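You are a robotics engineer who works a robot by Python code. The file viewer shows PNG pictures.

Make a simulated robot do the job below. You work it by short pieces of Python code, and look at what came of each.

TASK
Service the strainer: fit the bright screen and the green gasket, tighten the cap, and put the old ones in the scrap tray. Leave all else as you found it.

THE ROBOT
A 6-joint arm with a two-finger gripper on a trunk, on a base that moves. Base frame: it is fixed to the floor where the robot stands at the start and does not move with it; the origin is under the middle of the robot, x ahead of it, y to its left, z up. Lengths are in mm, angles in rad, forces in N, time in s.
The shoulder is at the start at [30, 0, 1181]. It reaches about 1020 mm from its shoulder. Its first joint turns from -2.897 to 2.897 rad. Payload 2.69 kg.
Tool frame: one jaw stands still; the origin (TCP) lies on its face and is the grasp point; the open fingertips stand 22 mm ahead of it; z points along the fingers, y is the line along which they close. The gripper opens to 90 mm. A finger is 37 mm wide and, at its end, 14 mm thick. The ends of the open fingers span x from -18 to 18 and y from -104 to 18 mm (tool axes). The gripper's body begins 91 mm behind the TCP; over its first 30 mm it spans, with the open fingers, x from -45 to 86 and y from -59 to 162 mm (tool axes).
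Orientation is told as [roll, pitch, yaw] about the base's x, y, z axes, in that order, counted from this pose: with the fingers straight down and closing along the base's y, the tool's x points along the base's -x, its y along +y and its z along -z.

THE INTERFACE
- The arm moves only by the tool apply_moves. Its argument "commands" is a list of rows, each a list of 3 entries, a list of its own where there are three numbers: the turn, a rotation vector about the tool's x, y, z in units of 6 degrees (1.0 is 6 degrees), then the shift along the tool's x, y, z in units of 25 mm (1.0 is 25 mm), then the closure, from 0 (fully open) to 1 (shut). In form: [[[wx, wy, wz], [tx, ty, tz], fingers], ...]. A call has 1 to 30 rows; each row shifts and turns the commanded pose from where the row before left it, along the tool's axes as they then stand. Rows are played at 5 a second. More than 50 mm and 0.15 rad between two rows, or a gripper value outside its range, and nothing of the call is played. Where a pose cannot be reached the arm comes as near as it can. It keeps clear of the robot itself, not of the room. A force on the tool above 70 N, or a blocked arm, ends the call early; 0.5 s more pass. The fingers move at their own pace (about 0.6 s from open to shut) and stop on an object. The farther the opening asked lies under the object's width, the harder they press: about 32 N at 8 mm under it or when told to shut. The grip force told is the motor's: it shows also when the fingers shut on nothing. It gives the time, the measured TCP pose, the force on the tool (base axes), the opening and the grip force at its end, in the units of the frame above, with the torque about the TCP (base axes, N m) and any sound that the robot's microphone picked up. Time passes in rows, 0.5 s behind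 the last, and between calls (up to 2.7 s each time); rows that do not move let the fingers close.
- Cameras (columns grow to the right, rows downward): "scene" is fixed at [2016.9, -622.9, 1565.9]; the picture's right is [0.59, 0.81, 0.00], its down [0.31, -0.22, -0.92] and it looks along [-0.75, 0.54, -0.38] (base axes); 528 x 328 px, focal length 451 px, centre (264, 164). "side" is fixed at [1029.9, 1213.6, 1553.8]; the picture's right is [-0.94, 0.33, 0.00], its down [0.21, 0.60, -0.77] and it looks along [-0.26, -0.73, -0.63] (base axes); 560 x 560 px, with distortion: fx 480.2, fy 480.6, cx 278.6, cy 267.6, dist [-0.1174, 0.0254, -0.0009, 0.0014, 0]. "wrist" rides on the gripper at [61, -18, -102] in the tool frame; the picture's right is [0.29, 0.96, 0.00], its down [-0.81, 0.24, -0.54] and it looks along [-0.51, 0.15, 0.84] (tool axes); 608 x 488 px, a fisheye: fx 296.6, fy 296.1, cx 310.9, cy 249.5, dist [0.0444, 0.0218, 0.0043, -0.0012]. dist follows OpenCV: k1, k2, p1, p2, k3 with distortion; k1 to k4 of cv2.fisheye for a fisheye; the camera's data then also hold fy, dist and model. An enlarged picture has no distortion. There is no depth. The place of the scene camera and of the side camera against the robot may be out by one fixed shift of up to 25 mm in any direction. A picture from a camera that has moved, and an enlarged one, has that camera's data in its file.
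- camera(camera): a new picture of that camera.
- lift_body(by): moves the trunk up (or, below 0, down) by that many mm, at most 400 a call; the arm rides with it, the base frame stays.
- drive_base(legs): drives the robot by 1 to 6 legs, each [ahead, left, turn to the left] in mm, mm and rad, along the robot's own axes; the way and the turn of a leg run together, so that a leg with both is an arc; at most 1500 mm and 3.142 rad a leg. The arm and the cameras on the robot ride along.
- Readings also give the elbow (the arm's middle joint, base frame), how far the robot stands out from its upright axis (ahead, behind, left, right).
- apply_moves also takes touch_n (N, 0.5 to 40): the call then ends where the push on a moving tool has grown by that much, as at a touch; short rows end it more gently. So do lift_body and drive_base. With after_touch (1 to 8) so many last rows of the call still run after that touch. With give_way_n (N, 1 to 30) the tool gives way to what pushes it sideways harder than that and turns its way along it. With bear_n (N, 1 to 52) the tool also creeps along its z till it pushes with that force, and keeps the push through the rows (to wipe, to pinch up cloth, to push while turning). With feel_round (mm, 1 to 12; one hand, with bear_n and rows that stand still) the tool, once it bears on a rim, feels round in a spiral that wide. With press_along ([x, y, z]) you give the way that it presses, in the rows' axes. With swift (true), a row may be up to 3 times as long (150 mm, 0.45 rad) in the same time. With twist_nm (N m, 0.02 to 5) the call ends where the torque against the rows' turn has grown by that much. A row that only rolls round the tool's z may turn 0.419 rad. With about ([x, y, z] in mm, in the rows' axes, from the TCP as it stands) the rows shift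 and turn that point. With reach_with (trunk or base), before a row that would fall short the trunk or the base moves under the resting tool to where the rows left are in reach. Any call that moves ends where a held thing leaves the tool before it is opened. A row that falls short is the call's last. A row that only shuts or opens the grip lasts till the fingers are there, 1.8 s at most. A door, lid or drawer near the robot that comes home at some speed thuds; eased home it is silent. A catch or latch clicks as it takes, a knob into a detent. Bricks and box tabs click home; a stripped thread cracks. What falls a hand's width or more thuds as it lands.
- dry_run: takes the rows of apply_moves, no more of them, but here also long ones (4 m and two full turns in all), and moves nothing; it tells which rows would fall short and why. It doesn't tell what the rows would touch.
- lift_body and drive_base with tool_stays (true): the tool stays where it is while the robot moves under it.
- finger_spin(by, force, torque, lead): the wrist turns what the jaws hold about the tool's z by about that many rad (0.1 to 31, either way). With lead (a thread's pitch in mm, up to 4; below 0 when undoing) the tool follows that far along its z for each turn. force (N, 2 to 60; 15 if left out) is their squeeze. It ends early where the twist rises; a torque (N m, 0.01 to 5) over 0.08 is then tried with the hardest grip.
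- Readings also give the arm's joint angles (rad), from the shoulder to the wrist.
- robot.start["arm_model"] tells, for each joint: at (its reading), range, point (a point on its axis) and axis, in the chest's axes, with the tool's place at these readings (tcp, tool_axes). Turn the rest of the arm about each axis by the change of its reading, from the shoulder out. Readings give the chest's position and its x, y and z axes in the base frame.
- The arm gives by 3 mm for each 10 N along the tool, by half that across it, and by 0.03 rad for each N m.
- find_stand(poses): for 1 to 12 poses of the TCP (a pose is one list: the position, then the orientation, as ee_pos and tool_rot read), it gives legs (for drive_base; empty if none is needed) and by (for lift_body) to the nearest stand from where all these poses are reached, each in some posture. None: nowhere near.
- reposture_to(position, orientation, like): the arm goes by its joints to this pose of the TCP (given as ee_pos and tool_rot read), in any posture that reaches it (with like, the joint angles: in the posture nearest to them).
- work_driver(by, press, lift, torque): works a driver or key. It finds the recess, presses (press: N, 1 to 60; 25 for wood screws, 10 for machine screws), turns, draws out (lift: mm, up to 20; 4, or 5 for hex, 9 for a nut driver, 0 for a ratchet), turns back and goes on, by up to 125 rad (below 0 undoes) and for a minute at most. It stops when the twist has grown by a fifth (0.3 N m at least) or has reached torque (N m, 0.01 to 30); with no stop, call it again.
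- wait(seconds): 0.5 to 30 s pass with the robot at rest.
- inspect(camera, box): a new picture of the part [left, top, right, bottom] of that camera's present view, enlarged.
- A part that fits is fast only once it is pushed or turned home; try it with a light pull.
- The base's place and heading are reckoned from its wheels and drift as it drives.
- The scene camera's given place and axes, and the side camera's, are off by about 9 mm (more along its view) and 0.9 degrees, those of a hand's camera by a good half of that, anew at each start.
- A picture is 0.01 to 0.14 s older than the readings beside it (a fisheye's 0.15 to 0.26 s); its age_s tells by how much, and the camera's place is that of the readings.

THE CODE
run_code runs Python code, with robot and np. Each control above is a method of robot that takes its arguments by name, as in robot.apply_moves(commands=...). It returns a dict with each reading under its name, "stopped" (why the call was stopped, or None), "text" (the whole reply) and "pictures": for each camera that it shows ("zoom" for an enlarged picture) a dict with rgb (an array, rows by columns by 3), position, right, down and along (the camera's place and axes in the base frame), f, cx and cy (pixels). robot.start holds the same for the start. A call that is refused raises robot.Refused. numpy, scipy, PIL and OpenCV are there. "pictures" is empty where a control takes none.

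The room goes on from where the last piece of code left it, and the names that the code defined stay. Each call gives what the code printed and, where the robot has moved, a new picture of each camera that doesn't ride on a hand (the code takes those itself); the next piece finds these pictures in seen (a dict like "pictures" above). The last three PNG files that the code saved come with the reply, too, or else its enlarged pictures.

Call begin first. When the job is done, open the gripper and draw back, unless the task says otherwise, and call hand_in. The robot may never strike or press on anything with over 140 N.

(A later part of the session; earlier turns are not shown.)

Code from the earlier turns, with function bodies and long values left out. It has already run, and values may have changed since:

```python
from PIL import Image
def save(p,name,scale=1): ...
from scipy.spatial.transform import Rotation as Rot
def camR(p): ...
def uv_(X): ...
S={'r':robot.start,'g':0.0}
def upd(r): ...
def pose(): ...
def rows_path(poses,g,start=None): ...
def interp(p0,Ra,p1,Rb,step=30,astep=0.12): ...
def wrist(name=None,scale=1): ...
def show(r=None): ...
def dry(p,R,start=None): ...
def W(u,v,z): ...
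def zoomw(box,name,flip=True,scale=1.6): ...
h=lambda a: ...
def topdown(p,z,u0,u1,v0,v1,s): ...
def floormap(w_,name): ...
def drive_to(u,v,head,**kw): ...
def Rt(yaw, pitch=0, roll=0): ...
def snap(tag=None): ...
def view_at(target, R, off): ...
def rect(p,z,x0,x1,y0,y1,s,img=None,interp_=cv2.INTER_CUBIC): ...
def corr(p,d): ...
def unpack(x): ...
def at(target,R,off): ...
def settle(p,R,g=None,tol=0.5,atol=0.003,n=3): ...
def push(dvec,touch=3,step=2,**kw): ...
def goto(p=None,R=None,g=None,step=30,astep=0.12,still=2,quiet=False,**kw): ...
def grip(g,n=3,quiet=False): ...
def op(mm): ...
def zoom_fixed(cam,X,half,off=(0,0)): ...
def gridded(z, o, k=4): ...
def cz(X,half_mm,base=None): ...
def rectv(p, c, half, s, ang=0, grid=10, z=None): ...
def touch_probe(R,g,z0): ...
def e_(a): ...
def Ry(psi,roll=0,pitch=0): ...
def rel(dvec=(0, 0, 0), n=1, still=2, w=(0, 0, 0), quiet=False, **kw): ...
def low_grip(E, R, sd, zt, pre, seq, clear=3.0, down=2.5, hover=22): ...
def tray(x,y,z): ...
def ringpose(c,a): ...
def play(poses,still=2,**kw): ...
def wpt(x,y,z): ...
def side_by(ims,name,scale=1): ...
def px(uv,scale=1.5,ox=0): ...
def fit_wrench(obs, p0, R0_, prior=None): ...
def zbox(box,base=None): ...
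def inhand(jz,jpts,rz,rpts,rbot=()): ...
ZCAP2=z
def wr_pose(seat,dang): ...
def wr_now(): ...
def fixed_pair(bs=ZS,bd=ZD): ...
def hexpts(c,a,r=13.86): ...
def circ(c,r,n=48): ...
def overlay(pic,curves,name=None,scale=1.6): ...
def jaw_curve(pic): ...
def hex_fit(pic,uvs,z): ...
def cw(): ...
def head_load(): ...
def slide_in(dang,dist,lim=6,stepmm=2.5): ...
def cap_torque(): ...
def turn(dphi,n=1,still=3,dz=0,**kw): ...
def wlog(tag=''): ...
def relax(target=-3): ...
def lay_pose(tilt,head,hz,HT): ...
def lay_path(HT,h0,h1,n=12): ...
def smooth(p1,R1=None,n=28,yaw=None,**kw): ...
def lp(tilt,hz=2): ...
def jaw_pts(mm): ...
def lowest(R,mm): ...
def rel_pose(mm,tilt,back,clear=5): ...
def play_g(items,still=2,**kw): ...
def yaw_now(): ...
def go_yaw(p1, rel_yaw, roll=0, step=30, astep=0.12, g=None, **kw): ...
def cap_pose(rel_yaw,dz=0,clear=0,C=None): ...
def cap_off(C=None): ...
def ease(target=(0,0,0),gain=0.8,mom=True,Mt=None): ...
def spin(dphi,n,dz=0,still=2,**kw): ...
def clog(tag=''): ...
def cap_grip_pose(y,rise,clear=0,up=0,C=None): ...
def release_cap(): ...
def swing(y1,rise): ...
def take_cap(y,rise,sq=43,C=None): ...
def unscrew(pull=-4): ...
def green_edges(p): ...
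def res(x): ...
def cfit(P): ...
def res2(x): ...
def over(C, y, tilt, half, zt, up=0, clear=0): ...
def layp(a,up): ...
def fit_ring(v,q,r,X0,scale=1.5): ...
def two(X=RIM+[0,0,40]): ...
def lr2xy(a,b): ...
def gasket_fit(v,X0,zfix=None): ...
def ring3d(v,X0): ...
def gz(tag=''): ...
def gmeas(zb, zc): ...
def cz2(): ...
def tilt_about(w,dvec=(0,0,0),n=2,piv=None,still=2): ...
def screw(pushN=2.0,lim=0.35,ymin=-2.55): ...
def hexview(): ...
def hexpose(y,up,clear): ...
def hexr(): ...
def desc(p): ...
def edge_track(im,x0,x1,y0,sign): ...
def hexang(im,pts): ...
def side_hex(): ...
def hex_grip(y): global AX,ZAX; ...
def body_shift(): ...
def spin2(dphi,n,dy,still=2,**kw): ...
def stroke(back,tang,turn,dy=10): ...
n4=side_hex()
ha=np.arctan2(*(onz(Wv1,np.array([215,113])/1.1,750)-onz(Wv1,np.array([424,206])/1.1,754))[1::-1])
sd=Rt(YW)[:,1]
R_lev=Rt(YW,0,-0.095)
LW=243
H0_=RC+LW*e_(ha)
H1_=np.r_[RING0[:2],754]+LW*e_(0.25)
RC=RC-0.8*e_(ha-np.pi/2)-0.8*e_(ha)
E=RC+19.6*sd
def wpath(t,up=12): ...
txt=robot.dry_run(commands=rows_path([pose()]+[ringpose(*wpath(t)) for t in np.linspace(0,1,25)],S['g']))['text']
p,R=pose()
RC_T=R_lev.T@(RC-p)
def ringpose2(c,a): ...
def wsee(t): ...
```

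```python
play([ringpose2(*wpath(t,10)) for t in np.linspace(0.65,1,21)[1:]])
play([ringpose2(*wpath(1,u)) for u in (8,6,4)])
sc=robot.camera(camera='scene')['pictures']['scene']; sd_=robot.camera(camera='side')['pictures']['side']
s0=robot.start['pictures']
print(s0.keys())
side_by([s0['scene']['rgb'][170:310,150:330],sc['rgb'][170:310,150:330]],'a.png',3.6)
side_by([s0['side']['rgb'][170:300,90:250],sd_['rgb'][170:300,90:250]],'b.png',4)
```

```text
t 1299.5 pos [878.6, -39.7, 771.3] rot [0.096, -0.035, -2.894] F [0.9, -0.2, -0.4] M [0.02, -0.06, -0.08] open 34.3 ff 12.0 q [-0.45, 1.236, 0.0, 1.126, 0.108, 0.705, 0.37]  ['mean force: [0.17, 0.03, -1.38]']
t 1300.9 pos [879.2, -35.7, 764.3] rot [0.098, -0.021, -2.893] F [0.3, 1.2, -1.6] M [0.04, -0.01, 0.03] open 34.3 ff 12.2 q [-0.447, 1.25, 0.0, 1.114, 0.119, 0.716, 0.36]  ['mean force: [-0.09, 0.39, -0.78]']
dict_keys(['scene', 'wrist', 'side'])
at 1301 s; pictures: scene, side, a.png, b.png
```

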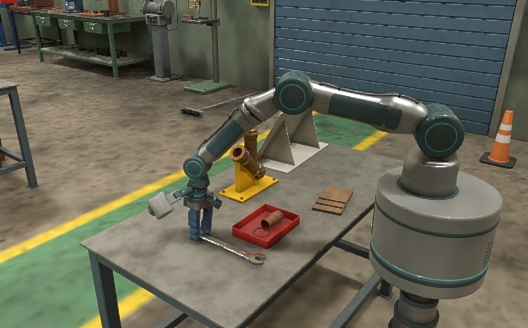

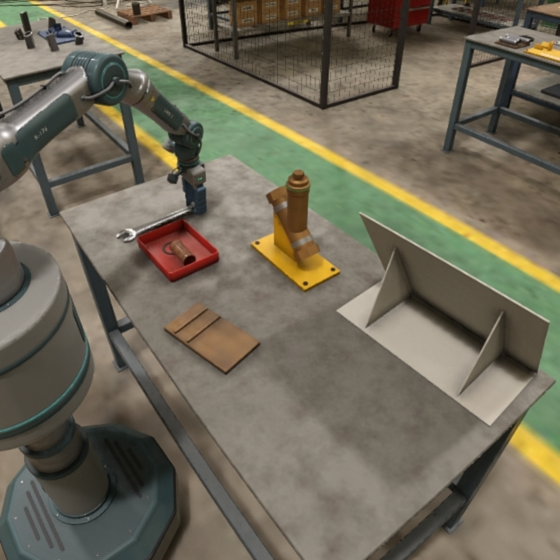

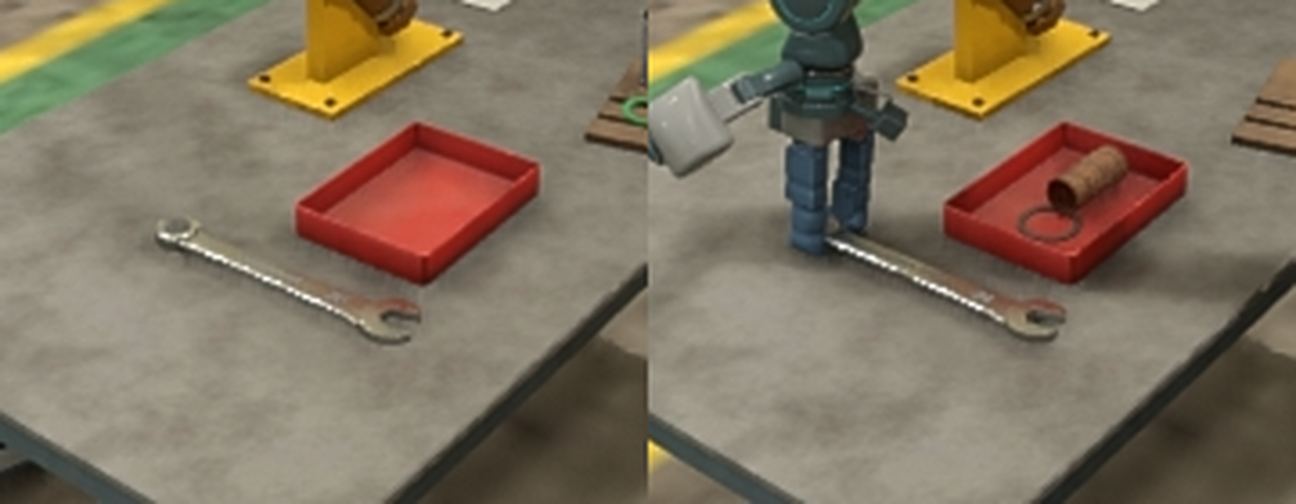

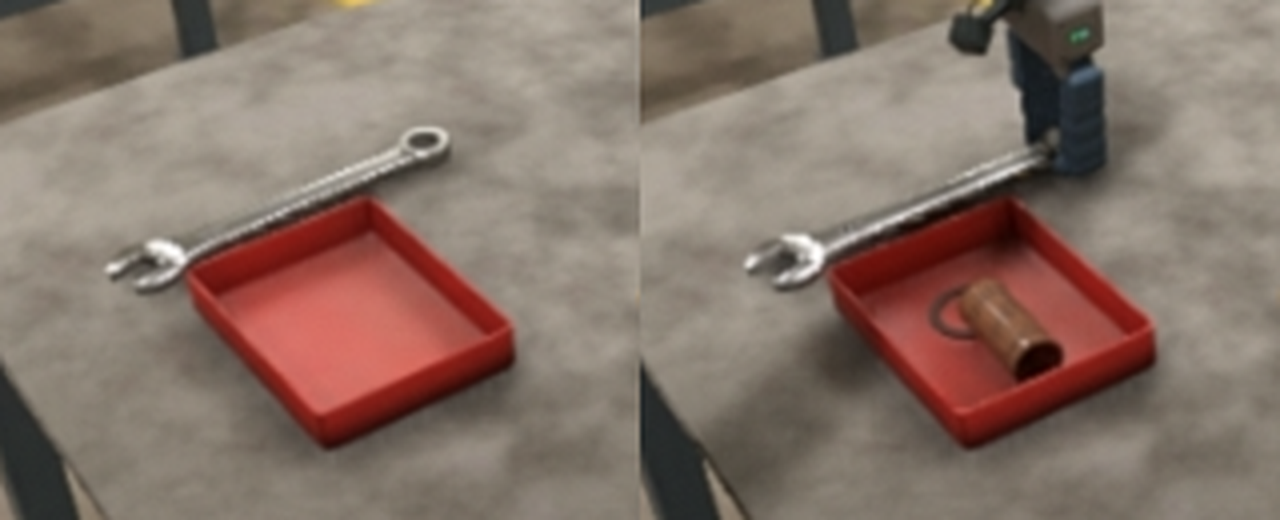

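```python
push([0,0,-6],touch=2.5,step=0.5)
grip(op(38),2,quiet=True); grip(op(47),2,quiet=True); rel(3*pose()[1][:,1]*[1,1,0]+[0,0,1],2,quiet=True); rel([0,0,40],5,quiet=True)
go_yaw(W(980,-250,960),0,0,g=0.0); TV=cw()
go_yaw(W(1020,-150,1080),0,0)
upd(robot.wait(seconds=20)); show()
sc=robot.camera(camera='scene')['pictures']['scene']; sd_=robot.camera(camera='side')['pictures']['side']
Image.fromarray(np.vstack([s0['scene']['rgb'][110:310,130:400],sc['rgb'][110:310,130:400]])).resize((810,1200),Image.LANCZOS).save('a.png')
n5=side_hex(); side_by([n4,n5],'b.png',1.2); save(TV,'c.png',1.5)
for nm,y0,sg,x0,x1 in [('dome top edge',235,-1,215,300),('dome foot',273,1,200,365),('flange edge',294,-1,200,365),('collar foot',374,-1,200,365)]:
    e0,e1=[edge_track(im,x0,x1,y0,sg) for im in (ZCAP2,n5)]; print(nm,'now-found px %.3f'%np.mean(e1-e0))
```

```text
t 1303.5 pos [878.9, -36.6, 764.8] rot [0.097, -0.021, -2.893] F [0.4, 0.2, -0.3] M [0.04, 0.04, -0.03] open 34.3 ff 12.5 q [-0.447, 1.255, 0.0, 1.107, 0.119, 0.721, 0.361] STOP: stopped in row 10: the force on the tool changed by as much as was asked; the commanded pose now lies on the row's line, as far along as the tool got ["stopped in row 10: the force on the tool changed by as much as was asked; the commanded pose now lies on the row's line, as far along as the tool got"]
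t 1309.4 pos [1014.3, 41.8, 961.6] rot [0.005, -0.005, -2.891] F [-0.3, -0.2, -0.1] M [0.02, -0.02, 0.0] open 90.0 ff 0.0 q [-0.527, 0.635, 0.0, 1.785, 0.002, 0.71, 0.529]  ['mean force: [0.6, 0.57, 0.1]']
t 1311.1 pos [1016.7, 145.0, 1079.7] rot [0.003, -0.001, -2.883] F [0.7, 0.4, -0.6] M [0.0, 0.03, 0.05] open 90.0 ff 0.1 q [-0.38, 0.325, 0.0, 1.93, 0.005, 0.883, 0.372]  ['mean force: [0.85, 0.41, 0.33]']
t 1331.1 pos [1017.1, 144.9, 1079.7] rot [0.003, -0.001, -2.883] F [-0.5, 0.1, -0.3] M [-0.03, -0.01, 0.02] open 90.0 ff 0.0 q [-0.382, 0.325, 0.0, 1.93, 0.003, 0.883, 0.374]  ['mean force: [0.04, -0.02, -0.02]']
dome top edge now-found px -0.181
dome foot now-found px -0.166
flange edge now-found px -0.182
collar foot now-found px 0.011
at 1331 s; pictures: scene, side, a.png, b.png, c.png
```

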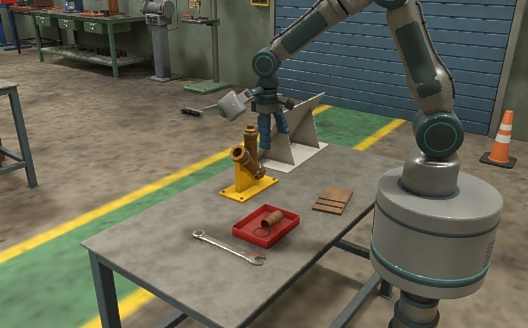

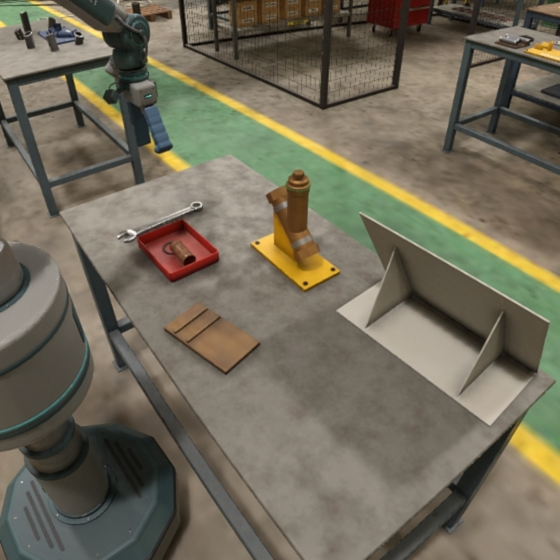

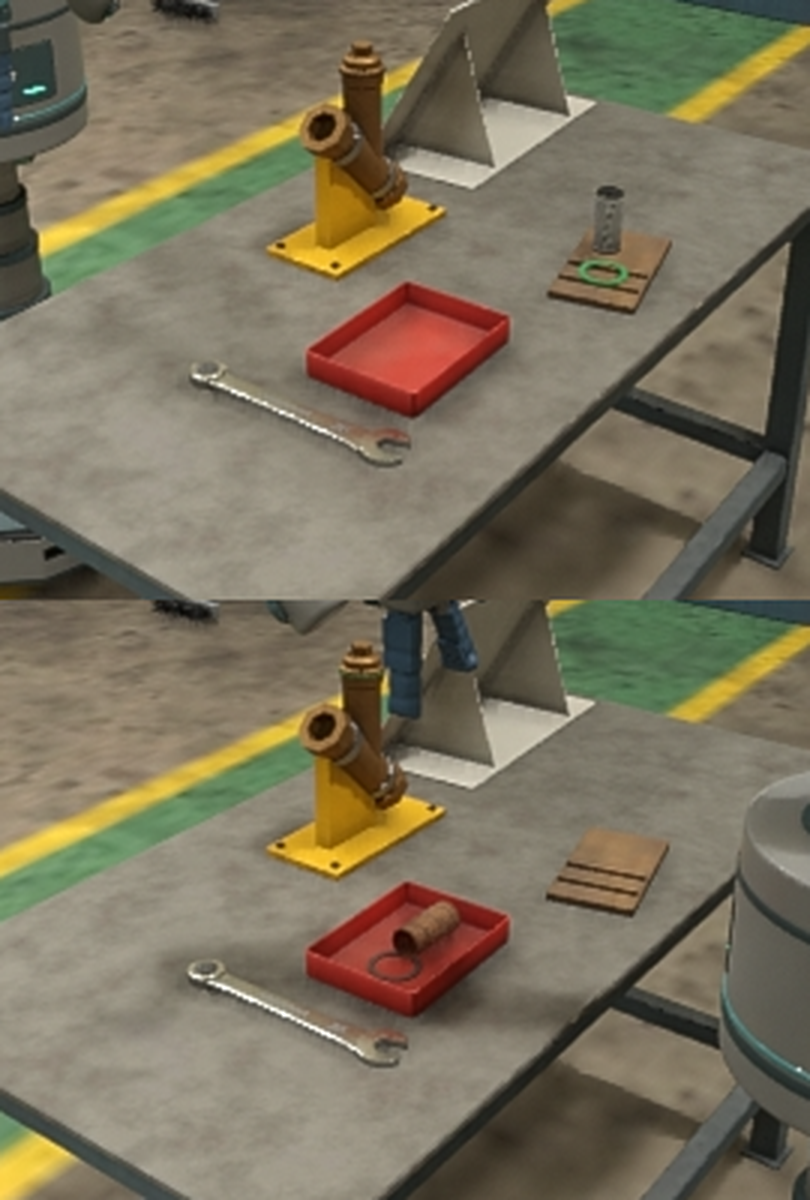

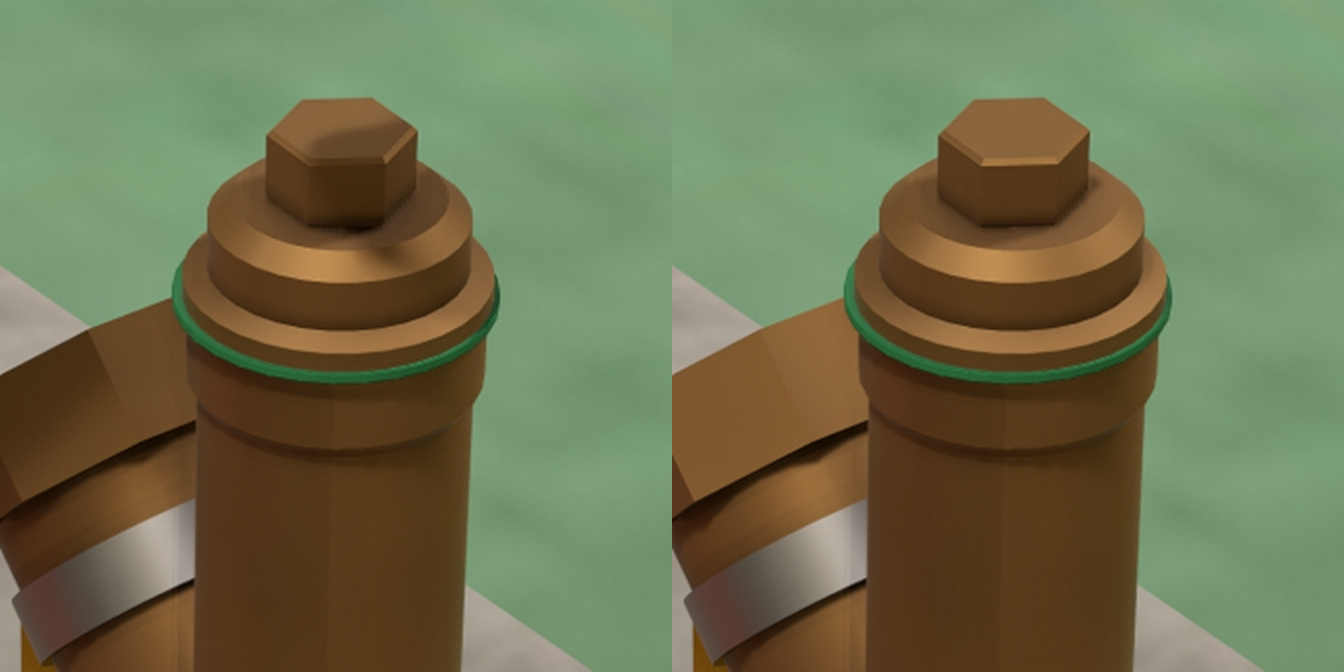

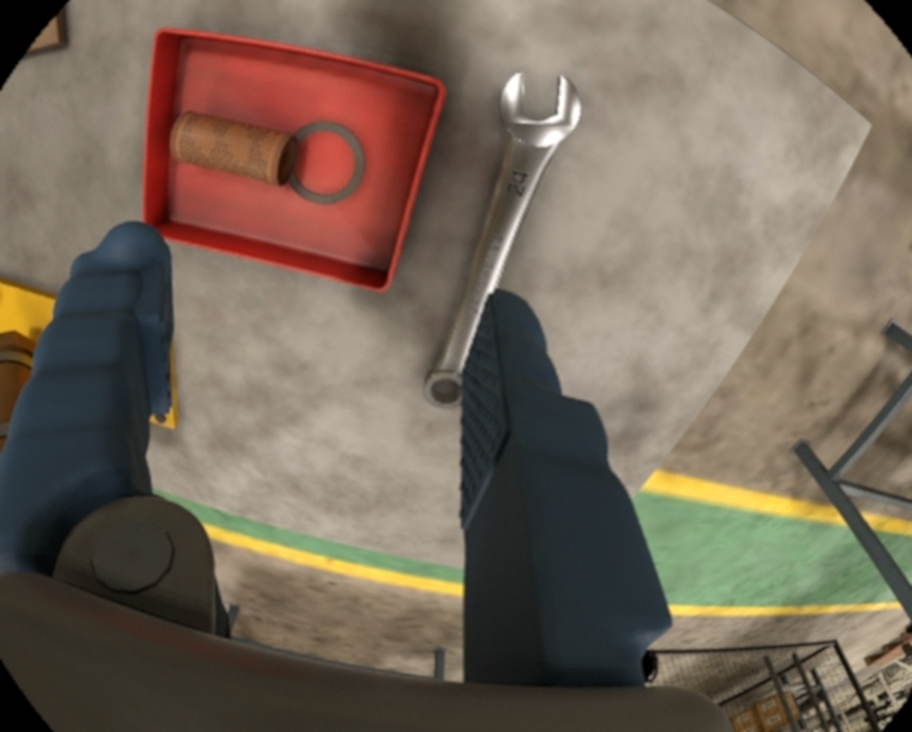

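Request:
hand_in()

```text
Handed in.
```

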